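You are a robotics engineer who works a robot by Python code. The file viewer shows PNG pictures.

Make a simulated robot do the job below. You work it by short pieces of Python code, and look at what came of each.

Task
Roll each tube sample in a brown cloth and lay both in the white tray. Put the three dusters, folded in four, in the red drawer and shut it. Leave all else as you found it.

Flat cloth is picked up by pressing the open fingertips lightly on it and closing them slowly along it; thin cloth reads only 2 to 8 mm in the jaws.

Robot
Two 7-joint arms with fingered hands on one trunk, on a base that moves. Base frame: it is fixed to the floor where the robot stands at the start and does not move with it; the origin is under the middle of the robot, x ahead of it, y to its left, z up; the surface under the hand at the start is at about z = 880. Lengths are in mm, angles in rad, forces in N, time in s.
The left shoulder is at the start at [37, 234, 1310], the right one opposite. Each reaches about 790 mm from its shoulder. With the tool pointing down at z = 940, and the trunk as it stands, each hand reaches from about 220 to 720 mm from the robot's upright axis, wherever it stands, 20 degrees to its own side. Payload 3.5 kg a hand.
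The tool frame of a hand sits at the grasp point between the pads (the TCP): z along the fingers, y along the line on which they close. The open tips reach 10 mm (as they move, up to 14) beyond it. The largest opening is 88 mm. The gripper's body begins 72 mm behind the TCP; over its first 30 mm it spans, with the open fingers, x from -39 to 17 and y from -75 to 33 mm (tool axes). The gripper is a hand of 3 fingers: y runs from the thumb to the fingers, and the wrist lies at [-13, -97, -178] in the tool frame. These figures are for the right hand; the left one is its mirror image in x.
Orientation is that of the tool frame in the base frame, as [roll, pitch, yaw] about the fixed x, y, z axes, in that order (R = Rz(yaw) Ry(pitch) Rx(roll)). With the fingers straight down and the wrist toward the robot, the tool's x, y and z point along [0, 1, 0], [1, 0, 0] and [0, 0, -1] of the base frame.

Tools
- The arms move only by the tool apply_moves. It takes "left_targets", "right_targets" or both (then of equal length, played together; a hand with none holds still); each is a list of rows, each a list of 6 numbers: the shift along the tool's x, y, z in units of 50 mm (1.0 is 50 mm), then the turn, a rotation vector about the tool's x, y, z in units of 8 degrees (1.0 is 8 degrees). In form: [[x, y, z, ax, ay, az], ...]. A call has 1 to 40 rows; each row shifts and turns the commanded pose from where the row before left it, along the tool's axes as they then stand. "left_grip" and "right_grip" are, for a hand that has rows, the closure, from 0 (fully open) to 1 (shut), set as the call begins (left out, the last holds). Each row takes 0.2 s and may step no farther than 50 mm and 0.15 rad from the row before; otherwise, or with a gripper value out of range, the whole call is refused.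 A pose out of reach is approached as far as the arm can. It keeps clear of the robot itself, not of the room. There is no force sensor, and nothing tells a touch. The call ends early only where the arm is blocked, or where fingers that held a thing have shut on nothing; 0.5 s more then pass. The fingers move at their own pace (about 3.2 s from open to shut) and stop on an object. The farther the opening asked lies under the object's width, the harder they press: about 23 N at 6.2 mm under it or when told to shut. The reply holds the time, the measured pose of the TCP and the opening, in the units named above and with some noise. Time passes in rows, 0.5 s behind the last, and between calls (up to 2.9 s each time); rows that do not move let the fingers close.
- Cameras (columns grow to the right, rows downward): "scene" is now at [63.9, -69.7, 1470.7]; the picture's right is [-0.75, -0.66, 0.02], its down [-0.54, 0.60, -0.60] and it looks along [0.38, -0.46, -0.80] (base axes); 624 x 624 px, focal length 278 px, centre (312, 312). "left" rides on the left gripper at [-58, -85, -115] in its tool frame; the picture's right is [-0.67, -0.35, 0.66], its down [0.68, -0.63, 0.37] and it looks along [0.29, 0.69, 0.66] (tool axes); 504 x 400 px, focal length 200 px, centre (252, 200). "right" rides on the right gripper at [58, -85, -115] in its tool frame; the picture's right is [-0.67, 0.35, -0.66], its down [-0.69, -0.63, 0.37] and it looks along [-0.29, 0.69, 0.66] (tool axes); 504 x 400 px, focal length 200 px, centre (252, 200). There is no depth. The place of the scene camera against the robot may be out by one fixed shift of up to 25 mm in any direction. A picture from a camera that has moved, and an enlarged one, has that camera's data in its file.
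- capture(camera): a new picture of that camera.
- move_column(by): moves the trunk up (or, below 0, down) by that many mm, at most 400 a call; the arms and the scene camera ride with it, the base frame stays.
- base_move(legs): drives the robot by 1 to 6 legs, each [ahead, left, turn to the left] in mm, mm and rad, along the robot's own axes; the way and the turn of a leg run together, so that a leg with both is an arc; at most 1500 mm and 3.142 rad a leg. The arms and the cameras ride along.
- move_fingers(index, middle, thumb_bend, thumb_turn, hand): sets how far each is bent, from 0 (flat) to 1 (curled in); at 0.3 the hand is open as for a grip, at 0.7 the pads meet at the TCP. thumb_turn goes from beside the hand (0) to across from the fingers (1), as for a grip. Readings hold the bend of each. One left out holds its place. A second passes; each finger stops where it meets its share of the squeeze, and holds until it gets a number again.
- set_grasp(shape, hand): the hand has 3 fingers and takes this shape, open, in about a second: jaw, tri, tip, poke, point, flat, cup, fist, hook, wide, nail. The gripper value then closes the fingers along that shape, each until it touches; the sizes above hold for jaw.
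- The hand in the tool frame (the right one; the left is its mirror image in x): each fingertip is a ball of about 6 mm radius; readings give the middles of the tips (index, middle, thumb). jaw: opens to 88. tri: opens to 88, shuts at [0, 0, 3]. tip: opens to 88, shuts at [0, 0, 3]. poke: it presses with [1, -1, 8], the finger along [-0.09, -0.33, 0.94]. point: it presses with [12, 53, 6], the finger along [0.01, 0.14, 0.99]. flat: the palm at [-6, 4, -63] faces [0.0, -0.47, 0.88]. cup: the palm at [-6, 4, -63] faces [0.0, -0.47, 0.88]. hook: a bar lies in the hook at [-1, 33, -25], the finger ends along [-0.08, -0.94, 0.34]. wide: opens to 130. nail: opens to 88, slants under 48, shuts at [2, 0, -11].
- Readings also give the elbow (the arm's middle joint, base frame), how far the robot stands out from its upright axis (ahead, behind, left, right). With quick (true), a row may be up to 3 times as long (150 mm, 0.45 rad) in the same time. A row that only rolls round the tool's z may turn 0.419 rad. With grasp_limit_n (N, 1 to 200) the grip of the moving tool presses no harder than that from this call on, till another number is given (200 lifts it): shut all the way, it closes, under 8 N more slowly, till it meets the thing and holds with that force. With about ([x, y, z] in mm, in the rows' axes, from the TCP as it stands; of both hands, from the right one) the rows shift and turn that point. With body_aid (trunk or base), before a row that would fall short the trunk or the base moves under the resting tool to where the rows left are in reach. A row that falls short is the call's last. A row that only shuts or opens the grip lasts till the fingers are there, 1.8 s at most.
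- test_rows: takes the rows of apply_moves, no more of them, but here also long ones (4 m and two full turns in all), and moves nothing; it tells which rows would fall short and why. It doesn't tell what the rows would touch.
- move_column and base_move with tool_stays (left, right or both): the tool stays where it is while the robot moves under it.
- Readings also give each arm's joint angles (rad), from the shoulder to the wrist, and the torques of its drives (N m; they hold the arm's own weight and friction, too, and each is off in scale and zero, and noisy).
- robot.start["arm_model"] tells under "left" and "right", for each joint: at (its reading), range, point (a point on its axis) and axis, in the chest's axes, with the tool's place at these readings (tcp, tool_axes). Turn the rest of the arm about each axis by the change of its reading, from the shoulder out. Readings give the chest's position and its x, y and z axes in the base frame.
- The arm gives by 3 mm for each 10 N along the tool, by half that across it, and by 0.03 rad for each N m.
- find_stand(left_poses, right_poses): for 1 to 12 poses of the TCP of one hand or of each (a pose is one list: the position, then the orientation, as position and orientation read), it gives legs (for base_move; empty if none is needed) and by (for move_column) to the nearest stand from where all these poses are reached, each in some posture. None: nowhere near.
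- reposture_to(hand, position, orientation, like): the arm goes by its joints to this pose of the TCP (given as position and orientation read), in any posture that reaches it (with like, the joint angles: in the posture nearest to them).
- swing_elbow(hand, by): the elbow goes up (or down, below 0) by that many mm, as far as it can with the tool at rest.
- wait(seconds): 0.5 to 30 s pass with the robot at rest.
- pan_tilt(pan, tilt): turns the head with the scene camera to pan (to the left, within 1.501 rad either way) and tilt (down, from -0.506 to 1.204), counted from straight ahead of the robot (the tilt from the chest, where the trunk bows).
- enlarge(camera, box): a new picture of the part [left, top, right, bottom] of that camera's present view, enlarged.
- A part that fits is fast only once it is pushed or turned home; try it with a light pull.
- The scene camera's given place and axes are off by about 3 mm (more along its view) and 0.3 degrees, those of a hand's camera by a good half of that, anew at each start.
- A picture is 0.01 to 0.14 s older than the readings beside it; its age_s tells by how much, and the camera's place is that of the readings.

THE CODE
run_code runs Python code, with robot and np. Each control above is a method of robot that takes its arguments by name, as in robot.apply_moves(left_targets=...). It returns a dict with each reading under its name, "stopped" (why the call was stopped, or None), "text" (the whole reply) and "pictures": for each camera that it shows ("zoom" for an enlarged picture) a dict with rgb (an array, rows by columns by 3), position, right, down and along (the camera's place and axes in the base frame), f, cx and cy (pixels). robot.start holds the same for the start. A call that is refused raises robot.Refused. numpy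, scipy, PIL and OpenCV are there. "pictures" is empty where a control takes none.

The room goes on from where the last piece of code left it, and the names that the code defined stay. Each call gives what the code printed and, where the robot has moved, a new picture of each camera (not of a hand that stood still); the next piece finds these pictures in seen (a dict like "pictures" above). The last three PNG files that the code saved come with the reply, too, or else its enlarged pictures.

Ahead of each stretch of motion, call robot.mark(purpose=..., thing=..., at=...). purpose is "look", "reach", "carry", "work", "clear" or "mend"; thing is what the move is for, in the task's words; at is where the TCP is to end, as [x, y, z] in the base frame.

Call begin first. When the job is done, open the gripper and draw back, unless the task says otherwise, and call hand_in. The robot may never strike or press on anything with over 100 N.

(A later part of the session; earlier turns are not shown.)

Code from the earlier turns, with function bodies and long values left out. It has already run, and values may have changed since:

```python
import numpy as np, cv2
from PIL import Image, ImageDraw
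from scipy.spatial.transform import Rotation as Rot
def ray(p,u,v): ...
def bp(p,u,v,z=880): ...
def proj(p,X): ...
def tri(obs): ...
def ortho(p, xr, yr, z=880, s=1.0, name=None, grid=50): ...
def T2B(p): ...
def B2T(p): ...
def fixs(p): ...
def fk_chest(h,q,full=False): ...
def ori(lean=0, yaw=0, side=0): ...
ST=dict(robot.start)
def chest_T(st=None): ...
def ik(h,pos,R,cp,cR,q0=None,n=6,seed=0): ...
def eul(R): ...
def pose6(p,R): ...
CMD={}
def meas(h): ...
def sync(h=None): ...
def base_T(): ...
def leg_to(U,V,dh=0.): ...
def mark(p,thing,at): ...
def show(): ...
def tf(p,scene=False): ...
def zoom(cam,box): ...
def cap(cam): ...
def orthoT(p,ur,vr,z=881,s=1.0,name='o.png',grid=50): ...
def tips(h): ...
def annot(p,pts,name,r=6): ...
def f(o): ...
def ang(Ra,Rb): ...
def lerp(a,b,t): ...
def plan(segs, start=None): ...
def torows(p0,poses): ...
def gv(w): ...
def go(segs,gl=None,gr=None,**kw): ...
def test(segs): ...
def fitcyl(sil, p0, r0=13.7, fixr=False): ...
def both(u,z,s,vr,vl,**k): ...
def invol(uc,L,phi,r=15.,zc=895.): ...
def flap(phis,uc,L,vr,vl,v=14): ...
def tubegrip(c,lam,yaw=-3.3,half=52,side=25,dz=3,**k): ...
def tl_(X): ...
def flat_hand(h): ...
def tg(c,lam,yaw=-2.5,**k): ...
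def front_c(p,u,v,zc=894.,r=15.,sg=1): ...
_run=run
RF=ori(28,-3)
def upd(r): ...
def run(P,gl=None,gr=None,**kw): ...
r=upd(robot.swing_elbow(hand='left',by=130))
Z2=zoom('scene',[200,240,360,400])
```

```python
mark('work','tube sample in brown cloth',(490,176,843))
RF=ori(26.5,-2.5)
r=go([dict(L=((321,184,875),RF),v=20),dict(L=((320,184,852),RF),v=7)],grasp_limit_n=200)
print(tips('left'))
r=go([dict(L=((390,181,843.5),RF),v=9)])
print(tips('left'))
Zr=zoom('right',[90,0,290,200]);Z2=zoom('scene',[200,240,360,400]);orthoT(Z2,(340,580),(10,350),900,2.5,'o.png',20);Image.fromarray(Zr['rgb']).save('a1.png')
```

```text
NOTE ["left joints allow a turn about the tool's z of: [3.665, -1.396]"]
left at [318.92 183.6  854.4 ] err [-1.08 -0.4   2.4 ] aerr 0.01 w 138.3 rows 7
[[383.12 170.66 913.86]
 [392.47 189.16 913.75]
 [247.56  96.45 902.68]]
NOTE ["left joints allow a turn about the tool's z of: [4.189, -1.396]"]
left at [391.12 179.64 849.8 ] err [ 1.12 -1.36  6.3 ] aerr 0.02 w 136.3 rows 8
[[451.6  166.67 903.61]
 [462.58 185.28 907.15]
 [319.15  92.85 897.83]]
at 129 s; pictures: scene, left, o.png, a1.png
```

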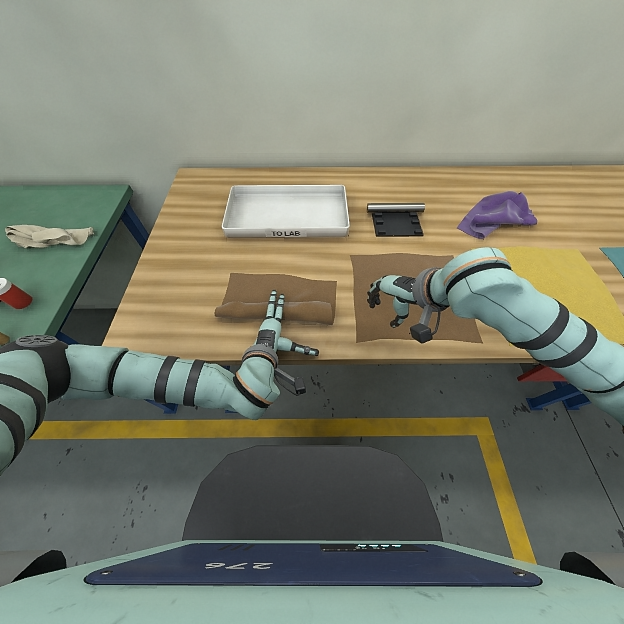

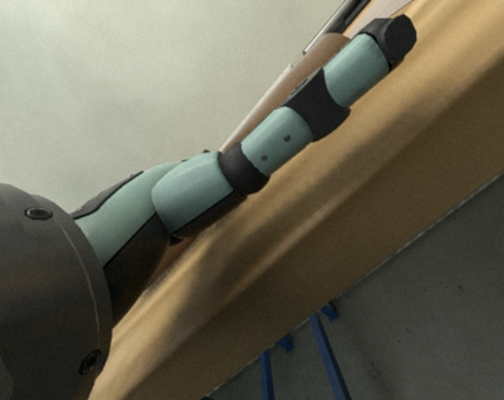

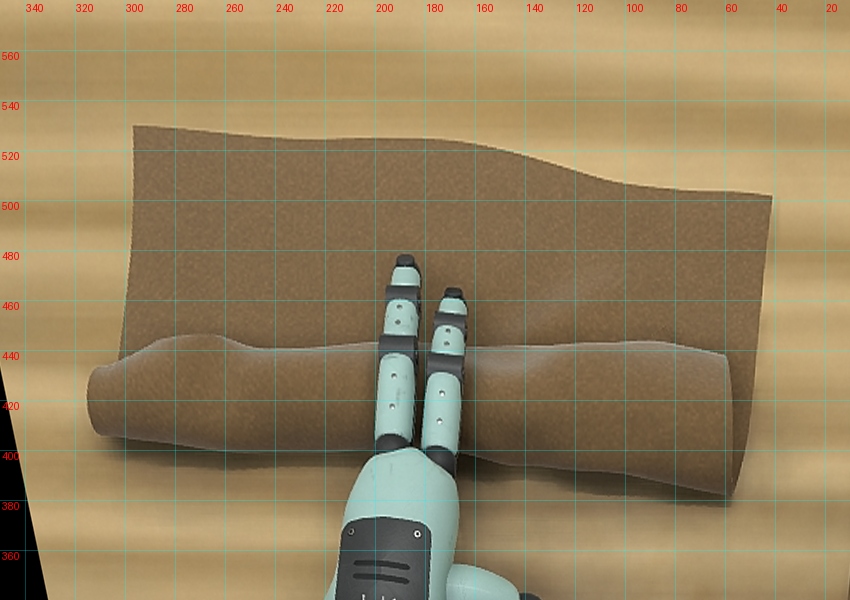

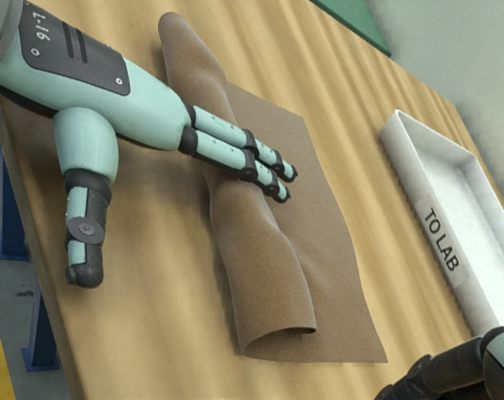

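```python
r=go([dict(L=((400,180.6,845),RF),v=9),dict(L=((492,176.5,844.5),RF),v=10)])
print(tips('left'))
Zr0=zoom('right',[90,0,290,200])
r=go([dict(L=((490,177,868),RF),v=12),dict(L=((408,181,878),RF),v=35)])
Zr=zoom('right',[90,0,290,200]);Z2=zoom('scene',[200,220,360,380]);orthoT(Z2,(380,620),(10,350),900,2.5,'o.png',20);Image.fromarray(Zr['rgb']).save('a1.png');Image.fromarray(Zr0['rgb']).save('a0.png')
```

```text
NOTE ["left joints allow a turn about the tool's z of: [5.76, -1.571]"]
left at [490.7  176.23 849.2 ] err [-1.3  -0.27  4.7 ] aerr 0.006 w 137.5 rows 12
[[554.07 163.55 903.17]
 [563.89 182.12 903.94]
 [419.85  89.47 898.91]]
NOTE ["left joints allow a turn about the tool's z of: [4.189, -1.396]"]
left at [408.2  180.56 877.2 ] err [ 0.2  -0.44 -0.8 ] aerr 0.003 w 137.5 rows 5
at 134 s; pictures: scene, left, o.png, a1.png, a0.png
```

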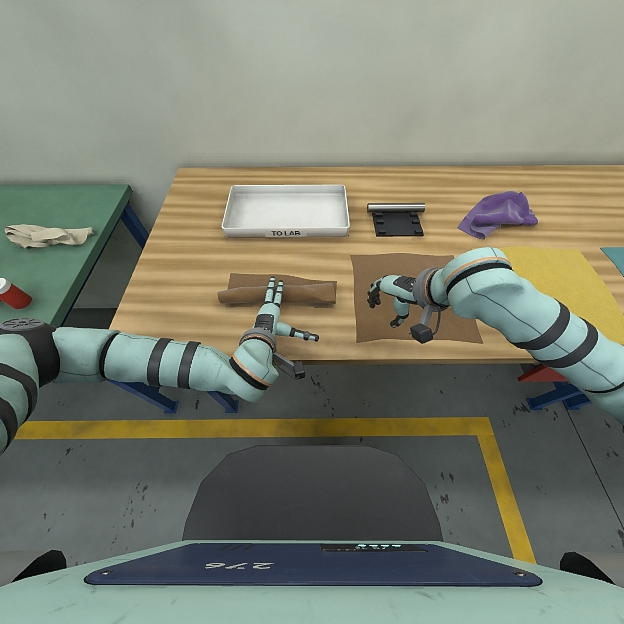

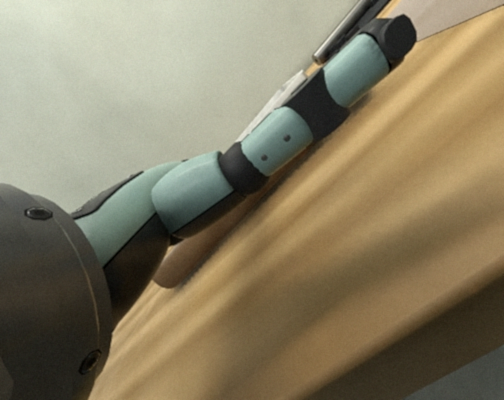

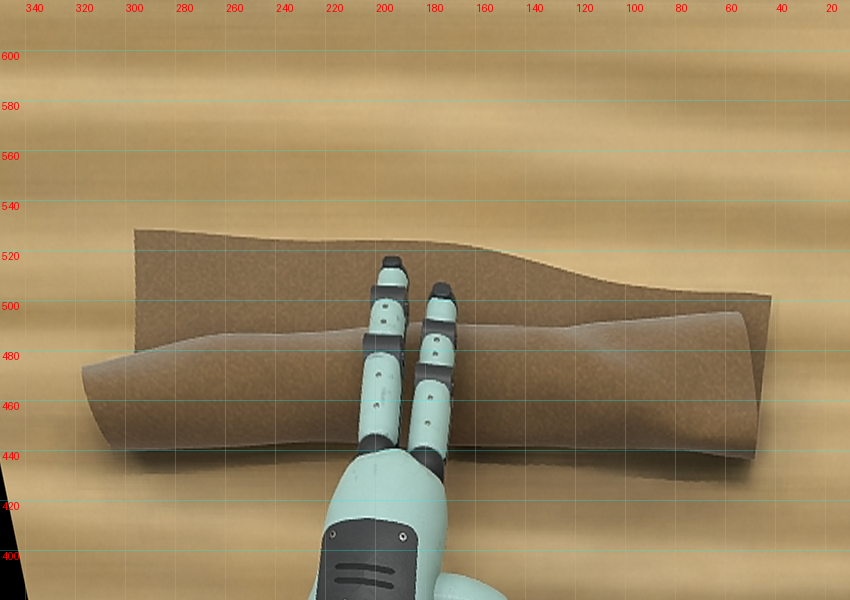

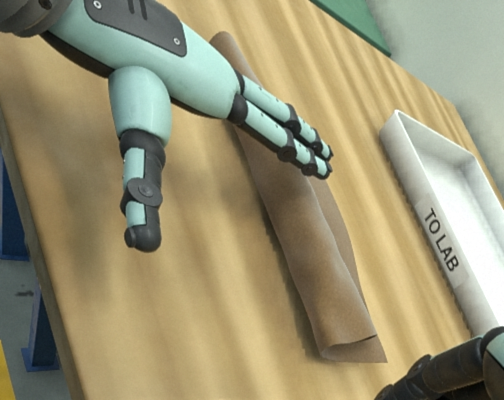

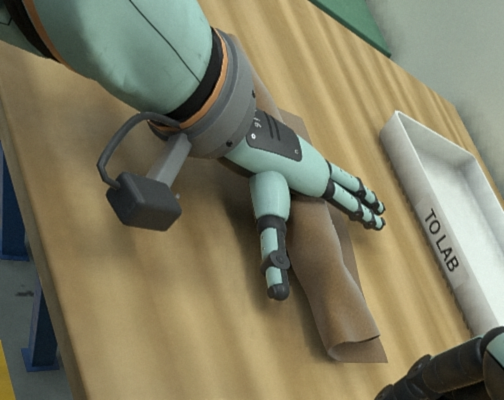

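```python
mark('work','tube sample in brown cloth',(508,174,846))
RF=ori(26.5,-3)
r=go([dict(L=((402,181,862),RF),v=12),dict(L=((402,181,853),RF),v=6),dict(L=((472,177,846),RF),v=9),dict(L=((508,175,845.5),RF),v=9)])
print(tips('left'))
Zr0=zoom('right',[90,0,290,200])
mark('reach','tube sample in brown cloth',(500,200,950))
r=go([dict(L=((507,176,868),RF),v=12),dict(L=((470,235,960),ori(12,-8)),v=35)])
r=upd(robot.set_grasp(shape='jaw',hand='left'))
Zr=zoom('right',[110,10,290,190]);Z2=zoom('scene',[200,210,360,370]);orthoT(Z2,(420,660),(10,350),900,2.5,'o.png',20);Image.fromarray(Zr['rgb']).save('a1.png');Image.fromarray(Zr0['rgb']).save('a0.png')
```

```text
NOTE ["left joints allow a turn about the tool's z of: [5.76, -1.571]"]
left at [508.49 175.28 849.8 ] err [0.49 0.28 4.3 ] aerr 0.009 w 138.9 rows 17
[[571.77 162.35 912.31]
 [579.86 181.62 904.81]
 [436.86  88.87 899.  ]]
NOTE ["left joints allow a turn about the tool's z of: [5.934, -0.873]"]
left at [469.82 235.8  959.5 ] err [-0.18  0.8  -0.5 ] aerr 0.004 w 137.5 rows 6
at 141 s; pictures: scene, left, o.png, a1.png, a0.png
```

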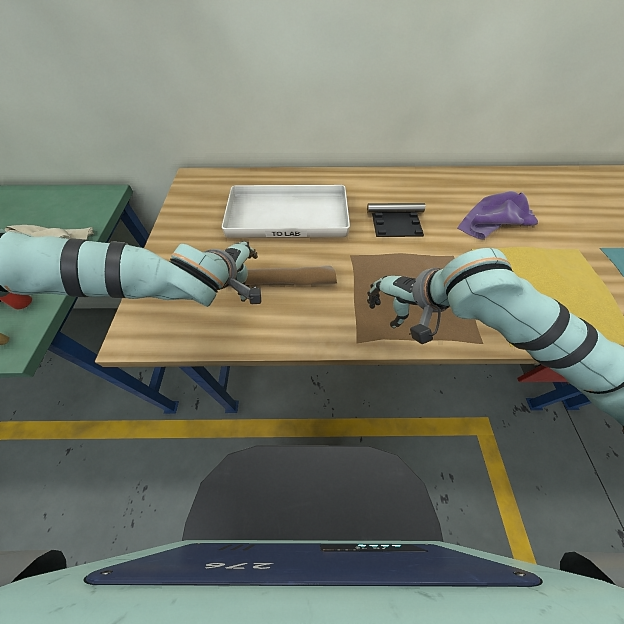

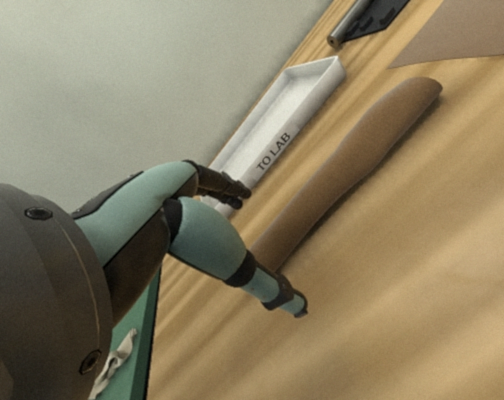

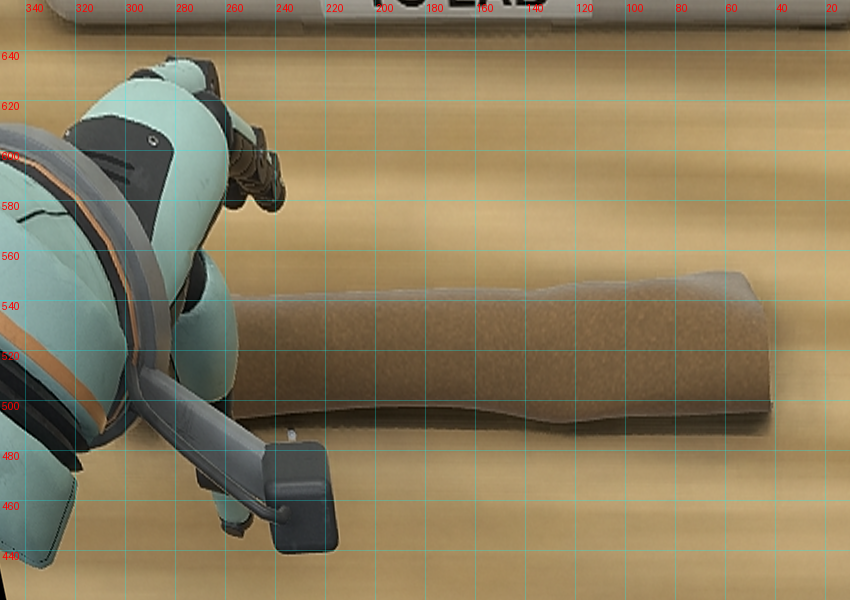

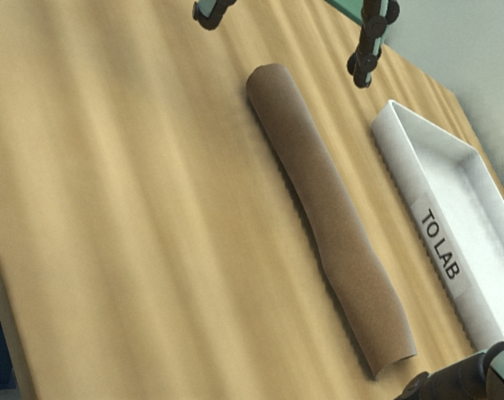

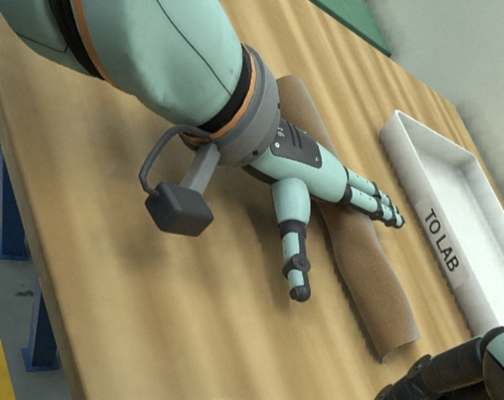

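```python
mark('reach','tube sample in brown cloth',(523,181,891))
RG=ori(2,1.5)
r=go([dict(L=((521,183,935),RG),v=22),dict(L=((523,181,893.5),RG),v=12)],gl=gv(54))
r=go([dict(L=((523,181,893),RG),n=4),dict(L=((523,181,891),RG),n=1),dict(L=((523,181,891),RG),n=3)],gl=1.0,grasp_limit_n=20)
print(tips('left'))
mark('carry','tube sample in brown cloth',(795,170,895))
r=go([dict(L=((523,181,915),RG),v=7)])
print(tips('left'))
Zr=zoom('right',[110,10,290,190]);Zl=zoom('left',[150,80,450,330])
```

```text
NOTE ["left joints allow a turn about the tool's z of: [0.698, -1.047]"]
left at [523.25 182.05 891.7 ] err [ 0.25  1.05 -1.8 ] aerr 0.007 w 53.4 rows 8
NOTE ["left joints allow a turn about the tool's z of: [0.698, -1.047]"]
left at [522.84 181.15 891.7 ] err [-0.16  0.15  0.7 ] aerr 0.006 w 18.0 rows 8
[[536.83 178.57 888.43]
 [538.01 191.21 889.92]
 [500.86 181.11 887.41]]
NOTE ["left joints allow a turn about the tool's z of: [0.698, -1.571]"]
left at [523.63 181.87 911.8 ] err [ 0.63  0.87 -3.2 ] aerr 0.007 w 16.8 rows 4
[[537.52 179.69 908.2 ]
 [537.23 191.79 909.23]
 [504.12 181.8  908.32]]
at 148 s; pictures: scene, left, 245_zoom.png, 246_zoom.png
```

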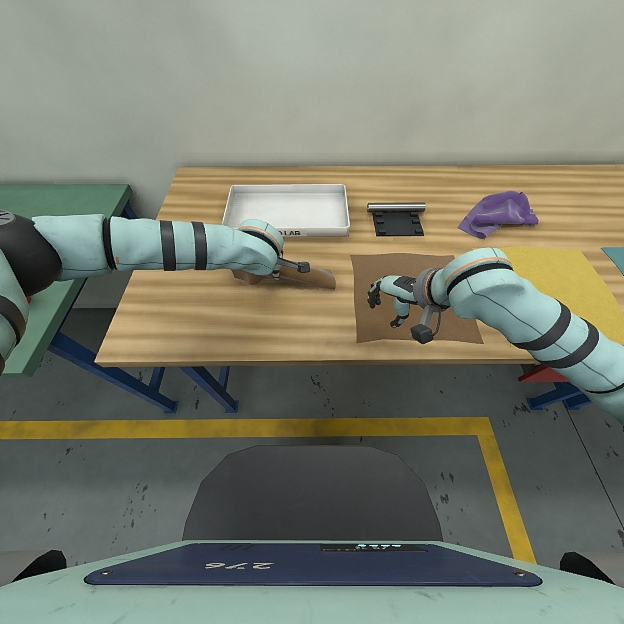

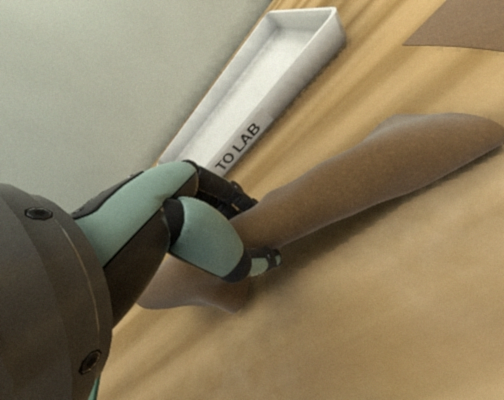

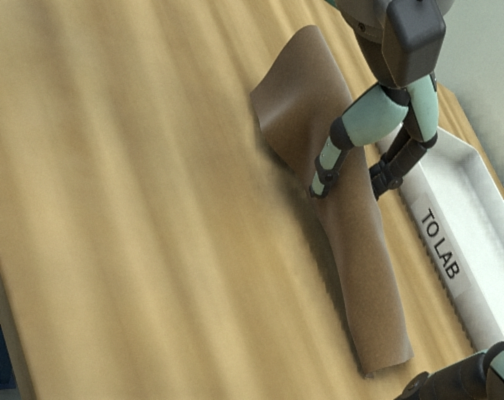

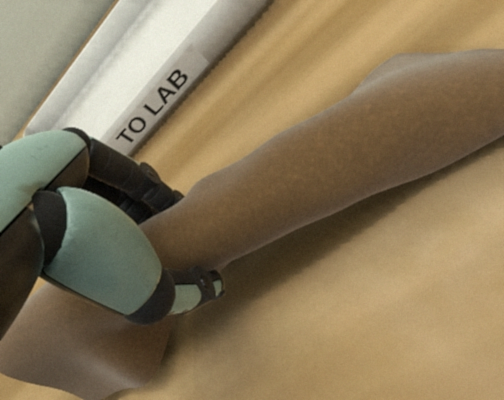

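```python
def top_c(p,u,v,U=521.,r=16.):
    d=ray(p,u,v);o=p['position'];d2=np.array([d[0],d[2]]);k=np.linalg.norm(d2);d2/=k
    n=np.array([-d2[1],d2[0]])
    zc=o[2]-(r-(o[0]-U)*n[0])/n[1]
    t=((np.array([U,zc])-o[[0,2]])@d2)/k
    return np.array([o[1]+t*d[1],zc])
print([top_c(Zl,*q) for q in [(185,193),(205,176),(250,150),(300,121),(350,97),(375,70),(440,52)]])
print([top_c(Zl,*q,r=-16) for q in [(235,258),(290,232),(350,205),(400,184),(450,166),(500,143)]])
Z2=zoom('scene',[215,215,355,355])
```

```text
[array([161.07, 921.73]), array([149.81, 920.73]), array([129.65, 913.46]), array([107.59, 905.6 ]), array([ 86.83, 895.55]), array([ 74.29, 897.66]), array([ 48.96, 878.3 ])]
[array([165.  , 917.14]), array([141.62, 905.5 ]), array([116.63, 891.85]), array([ 95.99, 879.25]), array([ 75.31, 863.89]), array([ 53.55, 852.34])]
at 149 s; pictures: 248_zoom.png
```

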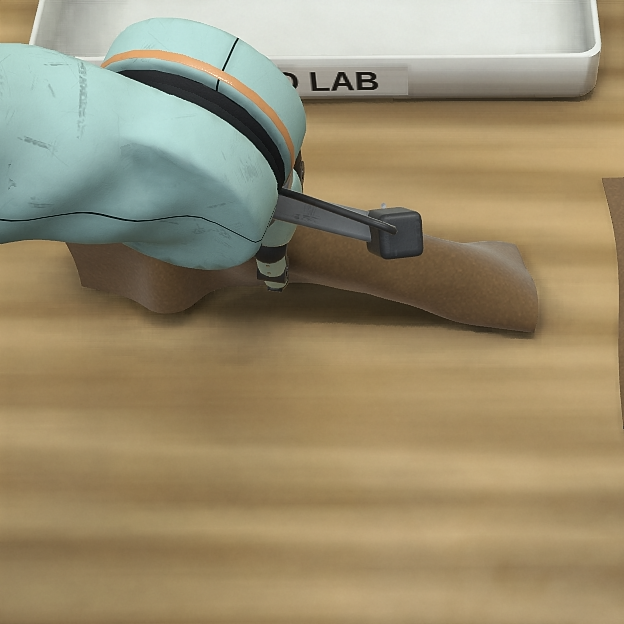

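```python
mark('mend','tube sample in brown cloth',(505,168,891))
r=go([dict(L=((510,181,905),RG),v=6),dict(L=((500,181,893),RG),v=5)])
r=go([dict(L=((500,181,893.5),RG),n=4),dict(L=((500,168,893.5),RG),n=2)],gl=gv(48))
Zr=zoom('right',[110,10,290,190]);Zl=zoom('left',[150,80,450,330]);Z2=zoom('scene',[215,215,355,355])
```

```text
NOTE ["left joints allow a turn about the tool's z of: [0.873, -1.047]"]
left at [500.3  181.37 892.3 ] err [ 0.3   0.37 -0.7 ] aerr 0.006 w 15.7 rows 7
NOTE ["left joints allow a turn about the tool's z of: [0.873, -1.047]"]
left at [500.16 168.48 892.  ] err [ 0.16  0.48 -1.5 ] aerr 0.007 w 48.7 rows 6
at 153 s; pictures: scene, left, 251_zoom.png, 252_zoom.png, 253_zoom.png
```

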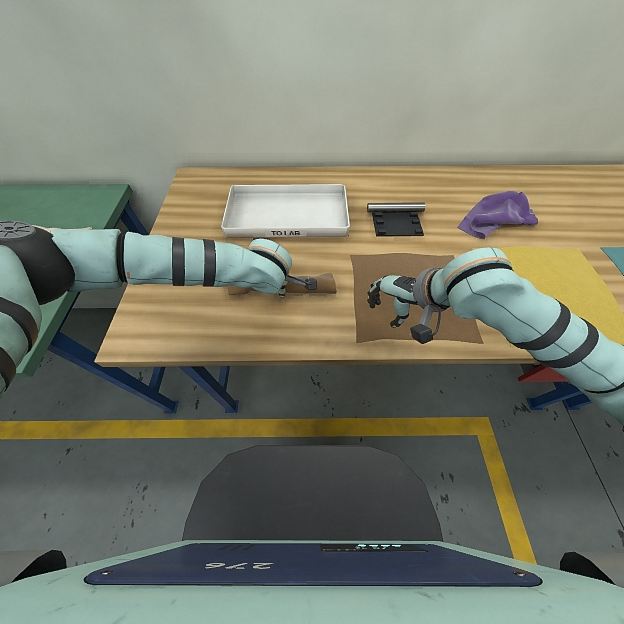

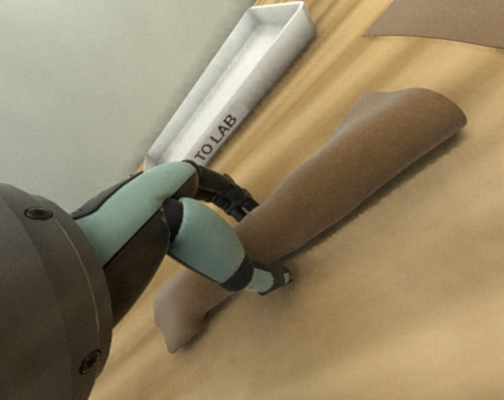

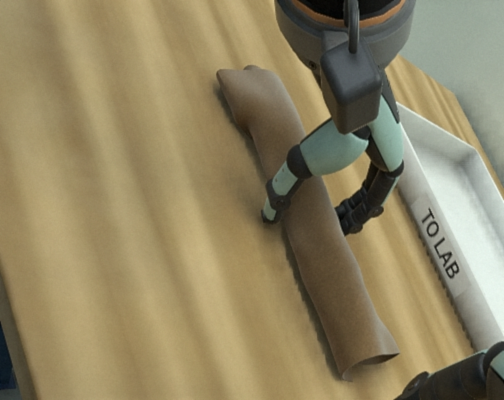

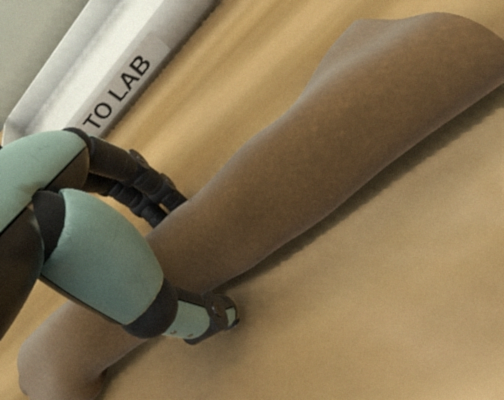

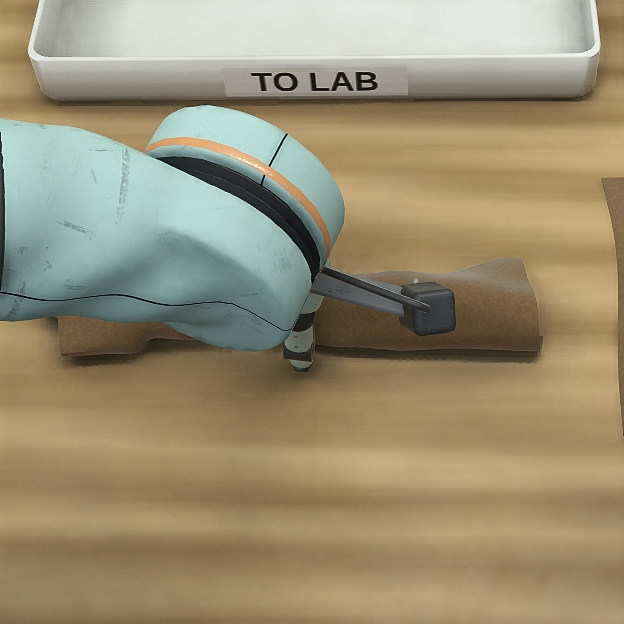

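```python
r=go([dict(L=((501,168,893),RG),n=3),dict(L=((501,168,891),RG),n=1),dict(L=((501,168,891),RG),n=3)],gl=1.0,grasp_limit_n=24)
print(tips('left'))
mark('carry','tube sample in brown cloth',(795,165,895))
r=go([dict(L=((501,168,915),RG),v=7)])
print(tips('left'))
Zr=zoom('right',[110,10,290,190]);Zl=zoom('left',[150,80,450,330]);Z2=zoom('scene',[215,215,355,355])
```

```text
NOTE ["left joints allow a turn about the tool's z of: [0.873, -1.047]"]
left at [500.62 168.66 891.5 ] err [-0.38  0.66  0.5 ] aerr 0.004 w 12.5 rows 7
[[510.59 163.86 888.02]
 [510.95 176.58 886.97]
 [475.57 167.22 887.55]]
NOTE ["left joints allow a turn about the tool's z of: [0.873, -0.873]"]
left at [501.02 169.02 913.5 ] err [ 0.02  1.02 -1.5 ] aerr 0.006 w 12.2 rows 4
[[511.48 165.14 909.31]
 [510.55 175.52 909.82]
 [478.63 170.47 911.2 ]]
at 158 s; pictures: scene, left, 257_zoom.png, 258_zoom.png, 259_zoom.png
```

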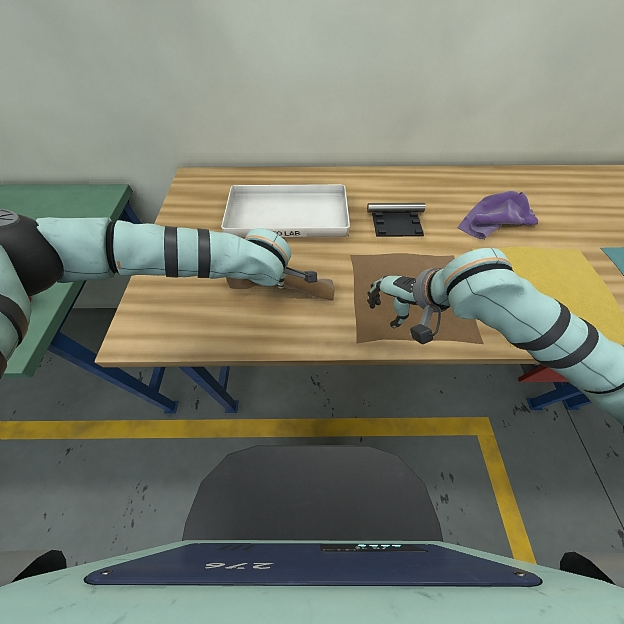

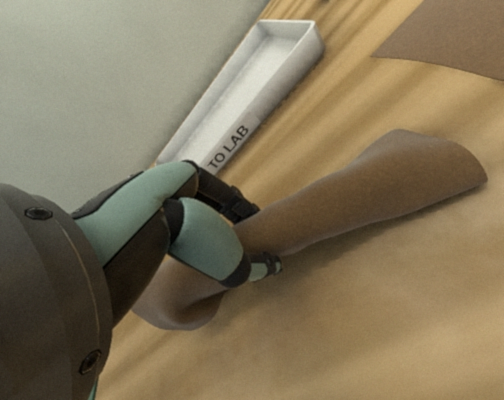

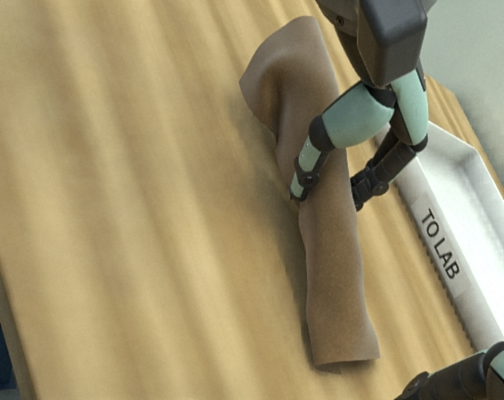

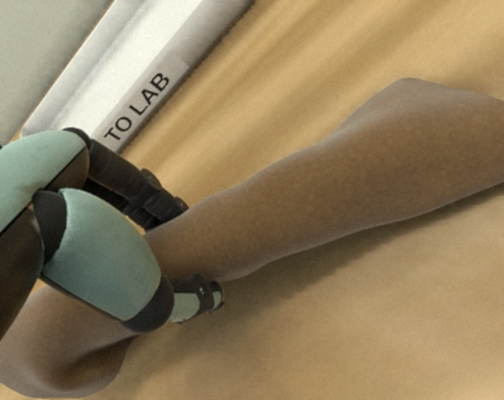

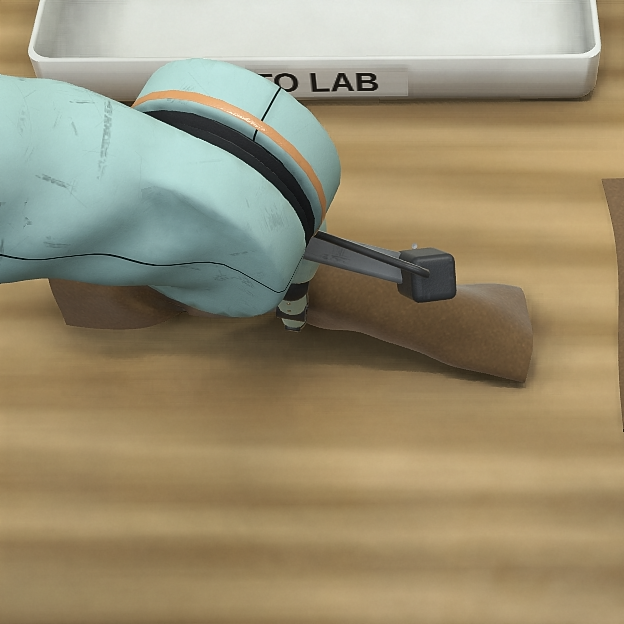

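```python
for U in (497,488):
    print([top_c(Zl,*q,U=U) for q in [(195,205),(250,177),(300,150),(340,127),(370,100),(405,78)]])
print([bp(Zr,*q,896) for q in [(302,240),(308,300),(314,362),(380,358),(365,300),(358,250)]])
show()
```

```text
[array([150.27, 915.04]), array([125.3 , 903.84]), array([102.12, 894.51]), array([ 83.42, 887.9 ]), array([ 67.97, 888.28]), array([ 52.34, 883.8 ])]
[array([146.26, 924.46]), array([123.67, 914.32]), array([102.67, 905.86]), array([ 85.72, 899.88]), array([ 71.71, 900.22]), array([ 57.54, 896.16])]
[array([482.08, 142.03, 896.  ]), array([464.54,  93.29, 896.  ]), array([448.64,  49.55, 896.  ]), array([508.36,  49.21, 896.  ]), array([519.82,  96.48, 896.  ]), array([537.89, 142.58, 896.  ])]
base [-27.48 103.48  -0.01] chest [ -37.41  103.46 1238.1 ] bow 3.3 t 158.0 out [570.0, 260.0, 400.0, 510.0]
left [501.02 169.02 913.5 ] z [ 0.03  0.   -1.  ] y [1.   0.03 0.03] w 12.2 q [ 1.34  0.65 -1.56  1.67  1.03 -1.38  2.03] elb [ 304.02  430.78 1195.  ]
right [373.8  -37.29 961.7 ] z [-0.02  0.03 -1.  ] y [0.83 0.56 0.  ] w 41.8 q [ 0.51  0.83 -0.59  2.23  1.22 -1.56  0.94] elb [ 146.6  -335.84 1061.  ]
at 158 s; pictures: none, as the robot has not moved
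```

```python
mark('mend','tube sample in brown cloth',(485,218,892))
RG2=ori(2,6)
r=go([dict(L=((493,168,905),RG2),v=6),dict(L=((486,168,893.5),RG2),v=5)])
r=go([dict(L=((486,168,893.5),RG2),n=5)],gl=gv(52))
def tg(c,lam,yaw=0,**k): return tubegrip(c,lam,yaw=yaw,half=50,side=18,dz=-3,**k)
a=tg((483,168,945),3)
r=go([dict(L=((486,170,925),RG2),R=((410,0,960),ori(0,25,5)),v=30),dict(L=((484,215,942),ori(3,0,-12)),R=((460,70,950),ori(2,10,12))),a],gr=gv(52))
Z1=zoom('scene',[205,215,355,365]);Zr=zoom('right',[50,100,340,330]);Zl=zoom('left',[160,100,450,330])
```

```text
NOTE ["left joints allow a turn about the tool's z of: [1.047, -0.873]"]
left at [485.89 168.31 892.4 ] err [-0.11  0.31 -1.1 ] aerr 0.003 w 11.9 rows 6
NOTE ["left joints allow a turn about the tool's z of: [1.047, -0.873]"]
left at [485.8  168.28 892.2 ] err [-0.2   0.28 -1.3 ] aerr 0.005 w 51.3 rows 5
NOTE ["left joints allow a turn about the tool's z of: [5.934, -1.047]", "right joints allow a turn about the tool's z of: [0.873, -2.618]"]
left at [482.37 217.35 940.7 ] err [-0.77  0.28 -1.45] aerr 0.005 w 51.3 rows 7
right at [483.22 120.35 942.  ] err [ 0.07  1.42 -0.15] aerr 0.004 w 51.3 rows 7
at 164 s; pictures: scene, right, left, 264_zoom.png, 265_zoom.png, 266_zoom.png
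```

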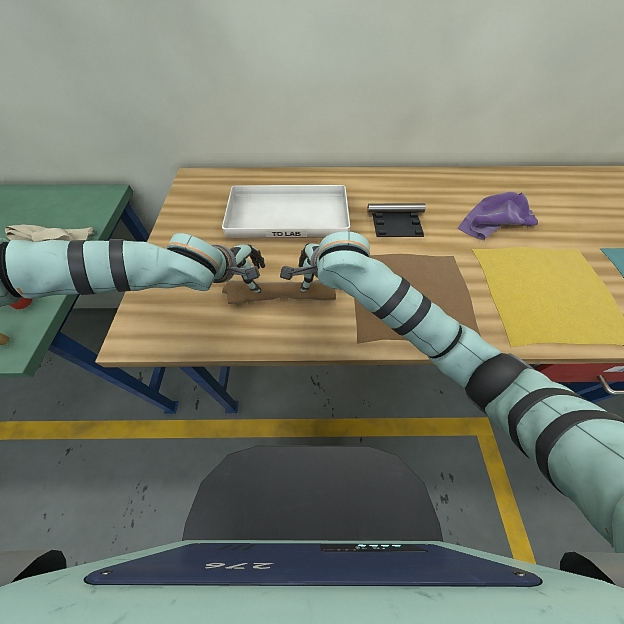

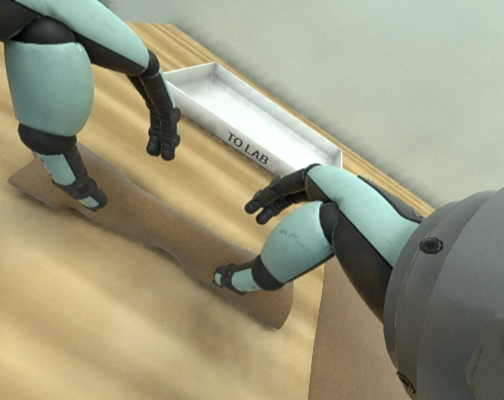

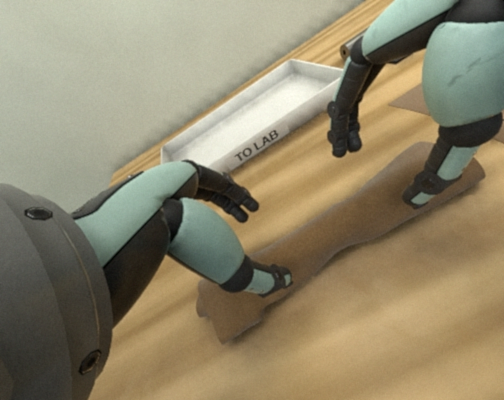

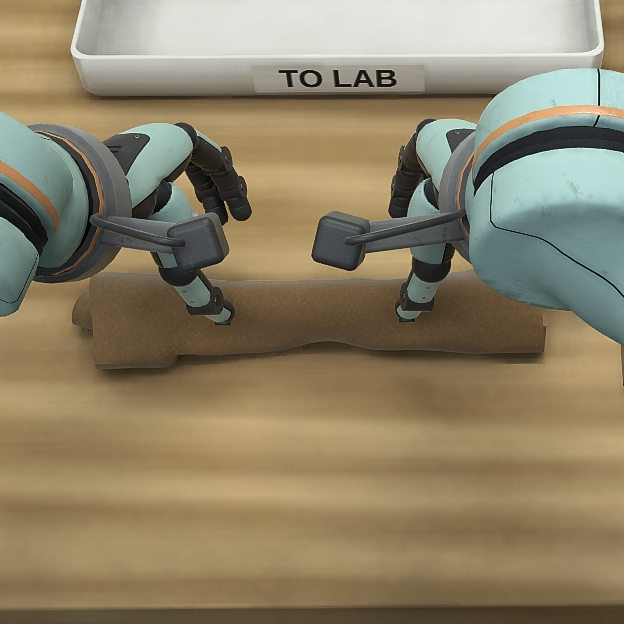

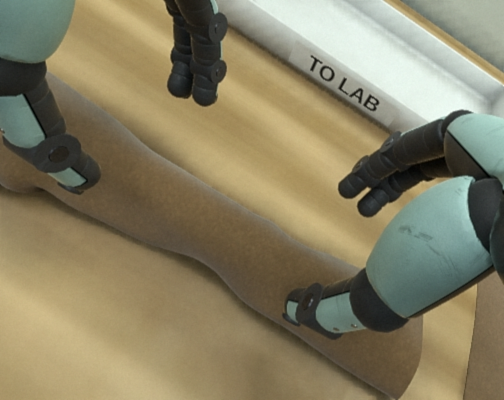

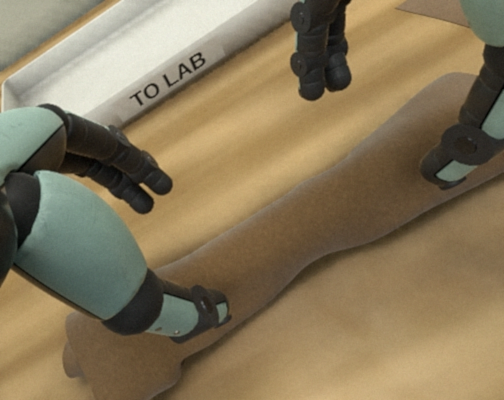

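```python
print([front_c(Z1,*q,r=16) for q in [(150,273),(260,279),(340,279),(440,277)]],[front_c(Z1,*q,r=-16) for q in [(200,356),(330,342),(440,351)]])
r=go([tg((481,168,897),4,v=14)])
r=go([tg((482,168,896.5),4,n=4),tg((482,168,895),4,n=1),tg((482,168,895),4,n=3)],gl=1.0,gr=1.0,grasp_limit_n=16)
print(tips('left'),tips('right'))
mark('carry','tube sample in brown cloth',(790,165,895))
r=go([tg((482,168,920),2,v=7)])
Z1=zoom('scene',[205,215,355,365]);Zr=zoom('right',[50,100,340,330]);Zl=zoom('left',[160,100,450,330])
```

```text
[array([491.1 , 268.08]), array([486.25, 205.71]), array([485.87, 160.73]), array([486.81, 104.47])] [array([472.78, 238.75]), array([481.73, 166.65]), array([475.02, 104.79])]
NOTE ["left joints allow a turn about the tool's z of: [5.934, -1.047]", "right joints allow a turn about the tool's z of: [0.873, -0.873]"]
left at [480.29 217.2  892.8 ] err [-0.91  0.13 -1.35] aerr 0.009 w 51.3 rows 4
right at [481.77 120.23 894.3 ] err [0.57 1.3  0.15] aerr 0.004 w 51.3 rows 4
NOTE ["left joints allow a turn about the tool's z of: [5.934, -1.047]", "right joints allow a turn about the tool's z of: [0.873, -0.873]"]
left at [481.06 217.71 893.7 ] err [-1.14  0.64  1.55] aerr 0.006 w 16.8 rows 8
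right at [482.47 120.92 893.8 ] err [0.27 1.99 1.65] aerr 0.004 w 18.6 rows 8
[[492.85 211.94 893.37]
 [490.72 223.51 888.4 ]
 [456.46 216.47 888.64]] [[498.   128.2  892.47]
 [498.32 114.12 889.22]
 [459.74 121.52 889.07]]
NOTE ["left joints allow a turn about the tool's z of: [5.934, -1.047]", "right joints allow a turn about the tool's z of: [0.873, -2.443]"]
left at [481.86 216.73 914.4 ] err [-0.24 -0.34 -2.75] aerr 0.004 w 15.9 rows 4
right at [482.96 120.47 917.  ] err [ 0.86  1.54 -0.15] aerr 0.008 w 18.0 rows 4
at 172 s; pictures: scene, right, left, 271_zoom.png, 272_zoom.png, 273_zoom.png
```

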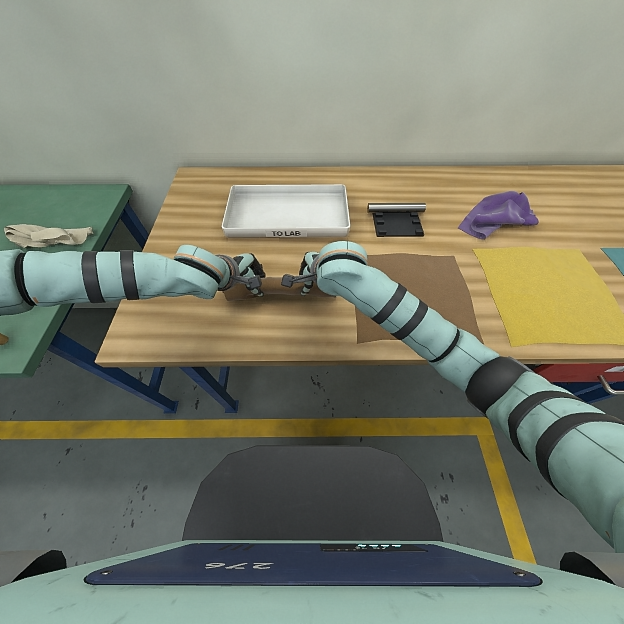

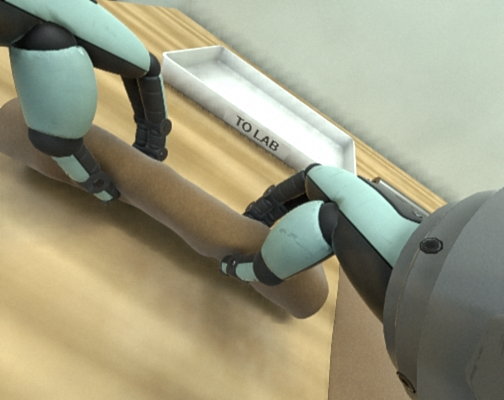

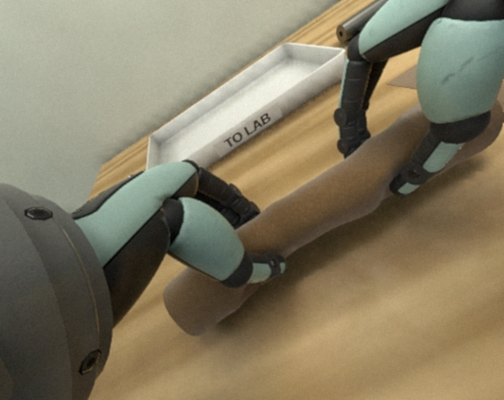

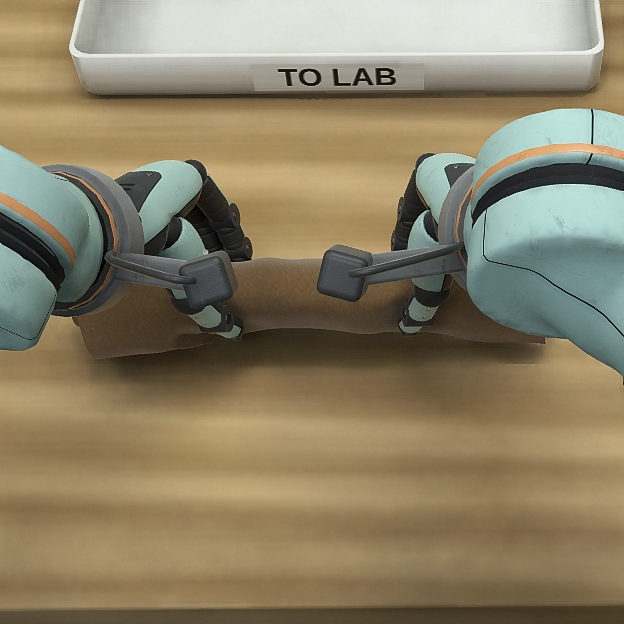

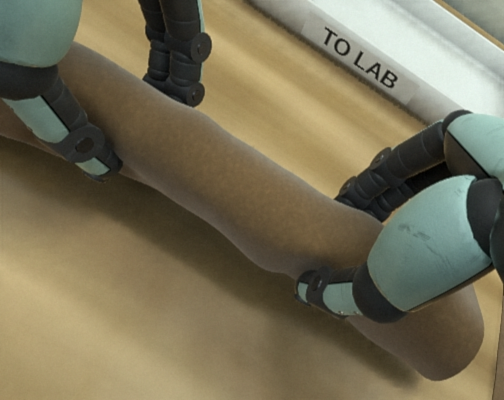

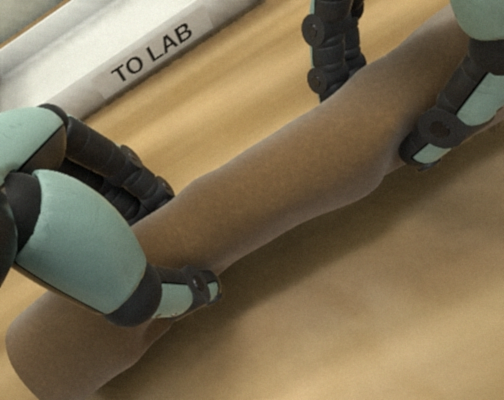

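```python
cp,cR=chest_T()
for Ub in (95,110):
  for c,l in (((808,163,930),8),((788,163,900),4)):
    s=tg(c,l);print(Ub,[round(ik(h,*s[k],cp+np.array([Ub+27.5,47,0]),cR,q0=ST[h+'_joint angles'],n=2)[0],1) for h,k in(('left','L'),('right','R'))])
r=go([tg((500,150,975),4,v=20)])
r=upd(robot.base_move(legs=[leg_to(112,150)]));sync();show()
Z1=zoom('scene',[190,170,400,380])
```

```text
95 [np.float64(0.0), np.float64(0.0)]
95 [np.float64(0.0), np.float64(0.0)]
110 [np.float64(0.0), np.float64(0.0)]
110 [np.float64(0.0), np.float64(0.0)]
NOTE ["left joints allow a turn about the tool's z of: [6.109, -1.047]", "right joints allow a turn about the tool's z of: [1.047, -2.618]"]
left at [500.45 199.29 970.2 ] err [ 0.25  0.21 -1.95] aerr 0.006 w 12.5 rows 4
right at [500.41 102.38 972.2 ] err [0.21 1.45 0.05] aerr 0.003 w 17.4 rows 4
base [113.36 150.9    0.  ] chest [ 104.85  150.77 1238.1 ] bow 3.4 t 175.8 out [570.0, 240.0, 480.0, 350.0]
left [640.19 251.31 969.9 ] z [ 0.07 -0.31 -0.95] y [1.   0.02 0.07] w 11.6 q [ 1.28  0.95 -1.45  1.88  0.91 -1.02  1.97] elb [ 403.49  560.47 1217.  ]
right [641.58 154.84 971.9 ] z [ 0.07  0.31 -0.95] y [1.   0.01 0.07] w 17.1 q [ 0.76  0.29 -0.64  1.72  0.78 -1.62  1.52] elb [ 367.63 -129.04 1031.  ]
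at 176 s; pictures: scene, right, left, 277_zoom.png
```

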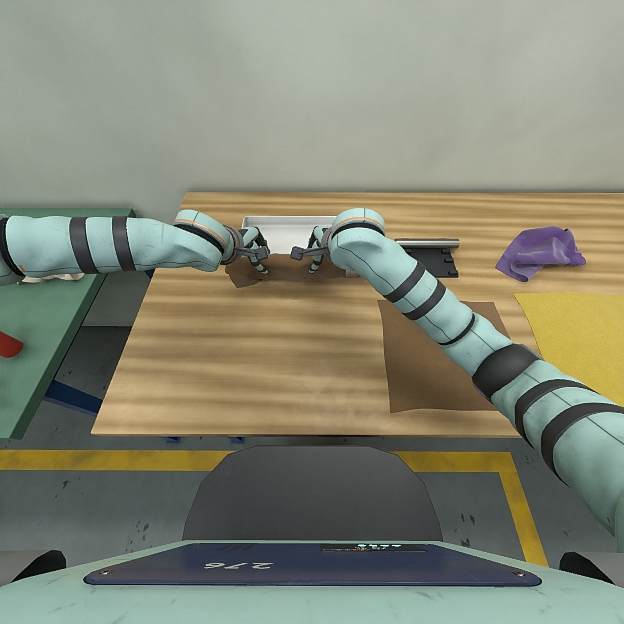

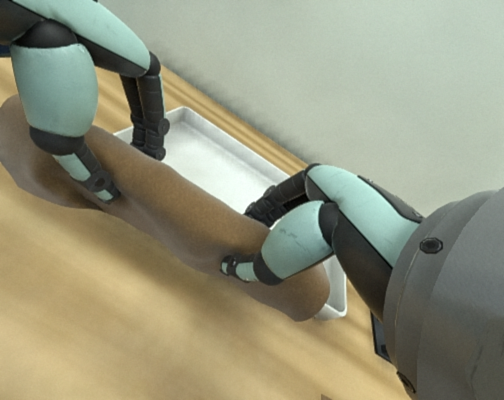

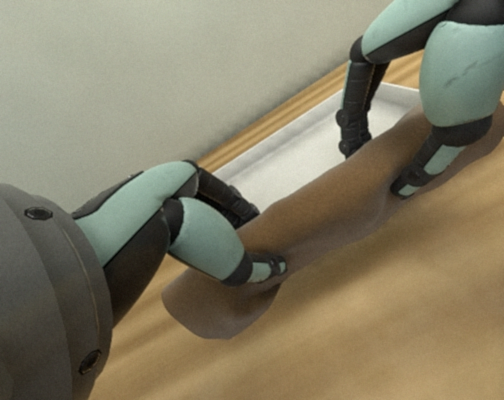

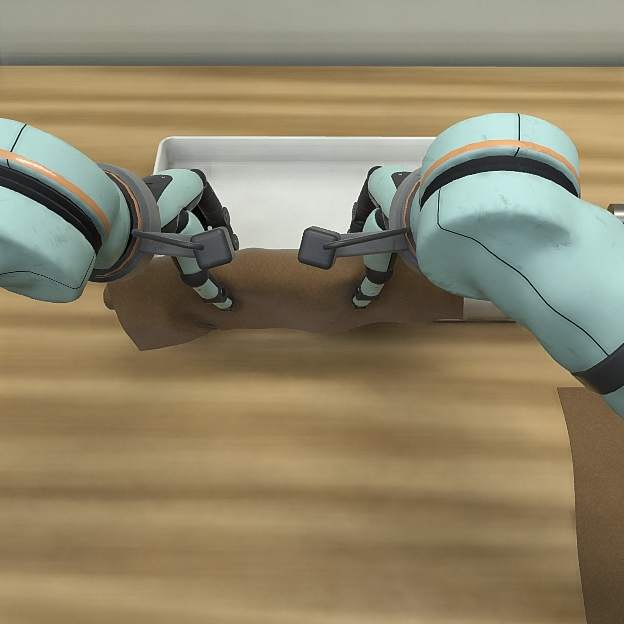

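```python
def rig(c0,c1,dlam=0,dyaw=0,base=None,**k):
    base=base or CMD
    Q=Rot.from_euler('z',dyaw,degrees=True).as_matrix()@Rot.from_euler('y',-dlam,degrees=True).as_matrix()
    return dict({key:(np.array(c1,float)+Q@(base[h][0]-np.array(c0,float)),Q@base[h][1]) for key,h in(('L','left'),('R','right'))},**k)
c0=(CMD['left'][0]+CMD['right'][0])/2+[0,0,3];print(c0)
B=dict(CMD)
S=[rig(c0,(740,170,972),0,-0.5,B,v=28),rig(c0,(806,163,945),0,-0.5,B,v=22),rig(c0,(808,163,925),0,-0.5,B,v=12),rig(c0,(797,163,908),0,-0.5,B,v=8),rig(c0,(786,163,899),0,-0.5,B,v=6)]
r=go(S)
print(tips('left'),tips('right'))
Z1=zoom('scene',[210,170,390,350])
```

```text
[640.88 203.07 973.9 ]
NOTE ["left joints allow a turn about the tool's z of: [0.0, -0.698]", "right joints allow a turn about the tool's z of: [0.698, -0.349]"]
left at [787.63 210.22 899.3 ] err [ 1.91 -1.02  4.3 ] aerr 0.005 w 11.9 rows 16
right at [786.45 114.05 898.8 ] err [ 0.18 -0.71  1.8 ] aerr 0.003 w 17.1 rows 16
[[799.51 205.92 897.43]
 [796.35 218.69 891.9 ]
 [764.98 209.15 894.98]] [[801.26 118.74 897.84]
 [802.4  106.59 893.55]
 [764.44 113.71 894.2 ]]
at 183 s; pictures: scene, right, left, 280_zoom.png
```

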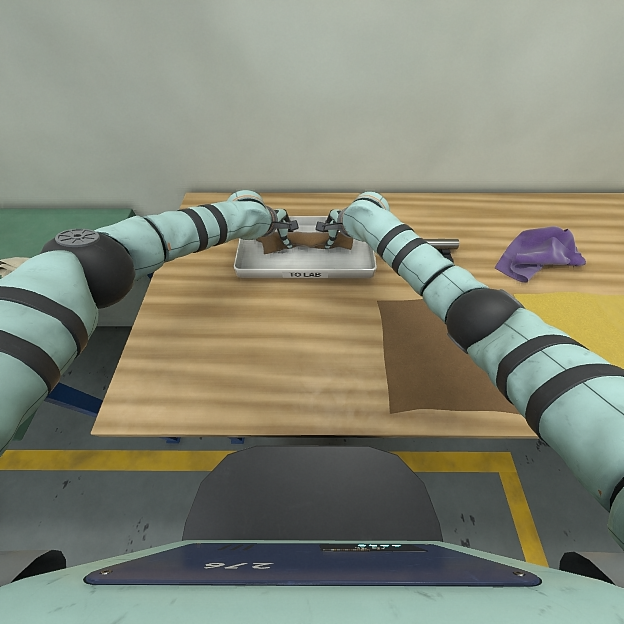

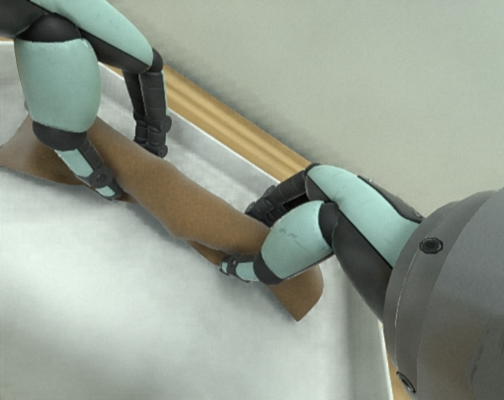

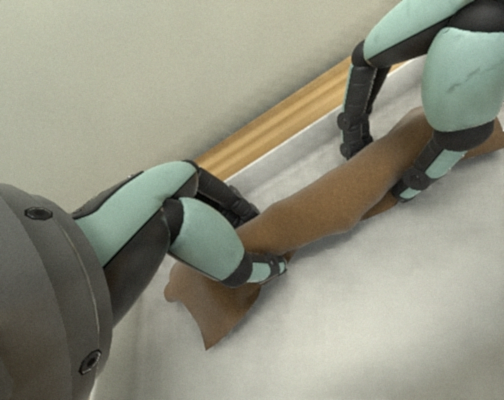

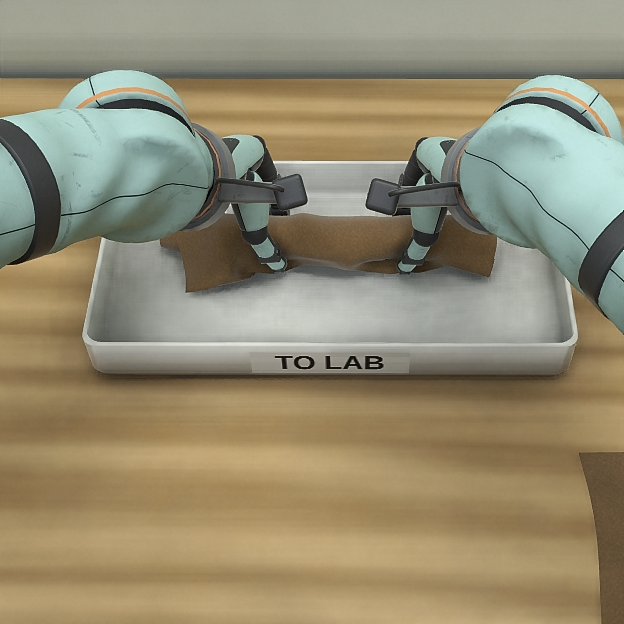

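```python
Z1=zoom('scene',[250,195,360,305]);Zr=zoom('right',[0,90,330,350]);Zl=zoom('left',[150,90,480,360])
```

```text
at 183 s; pictures: 282_zoom.png, 283_zoom.png, 284_zoom.png
```

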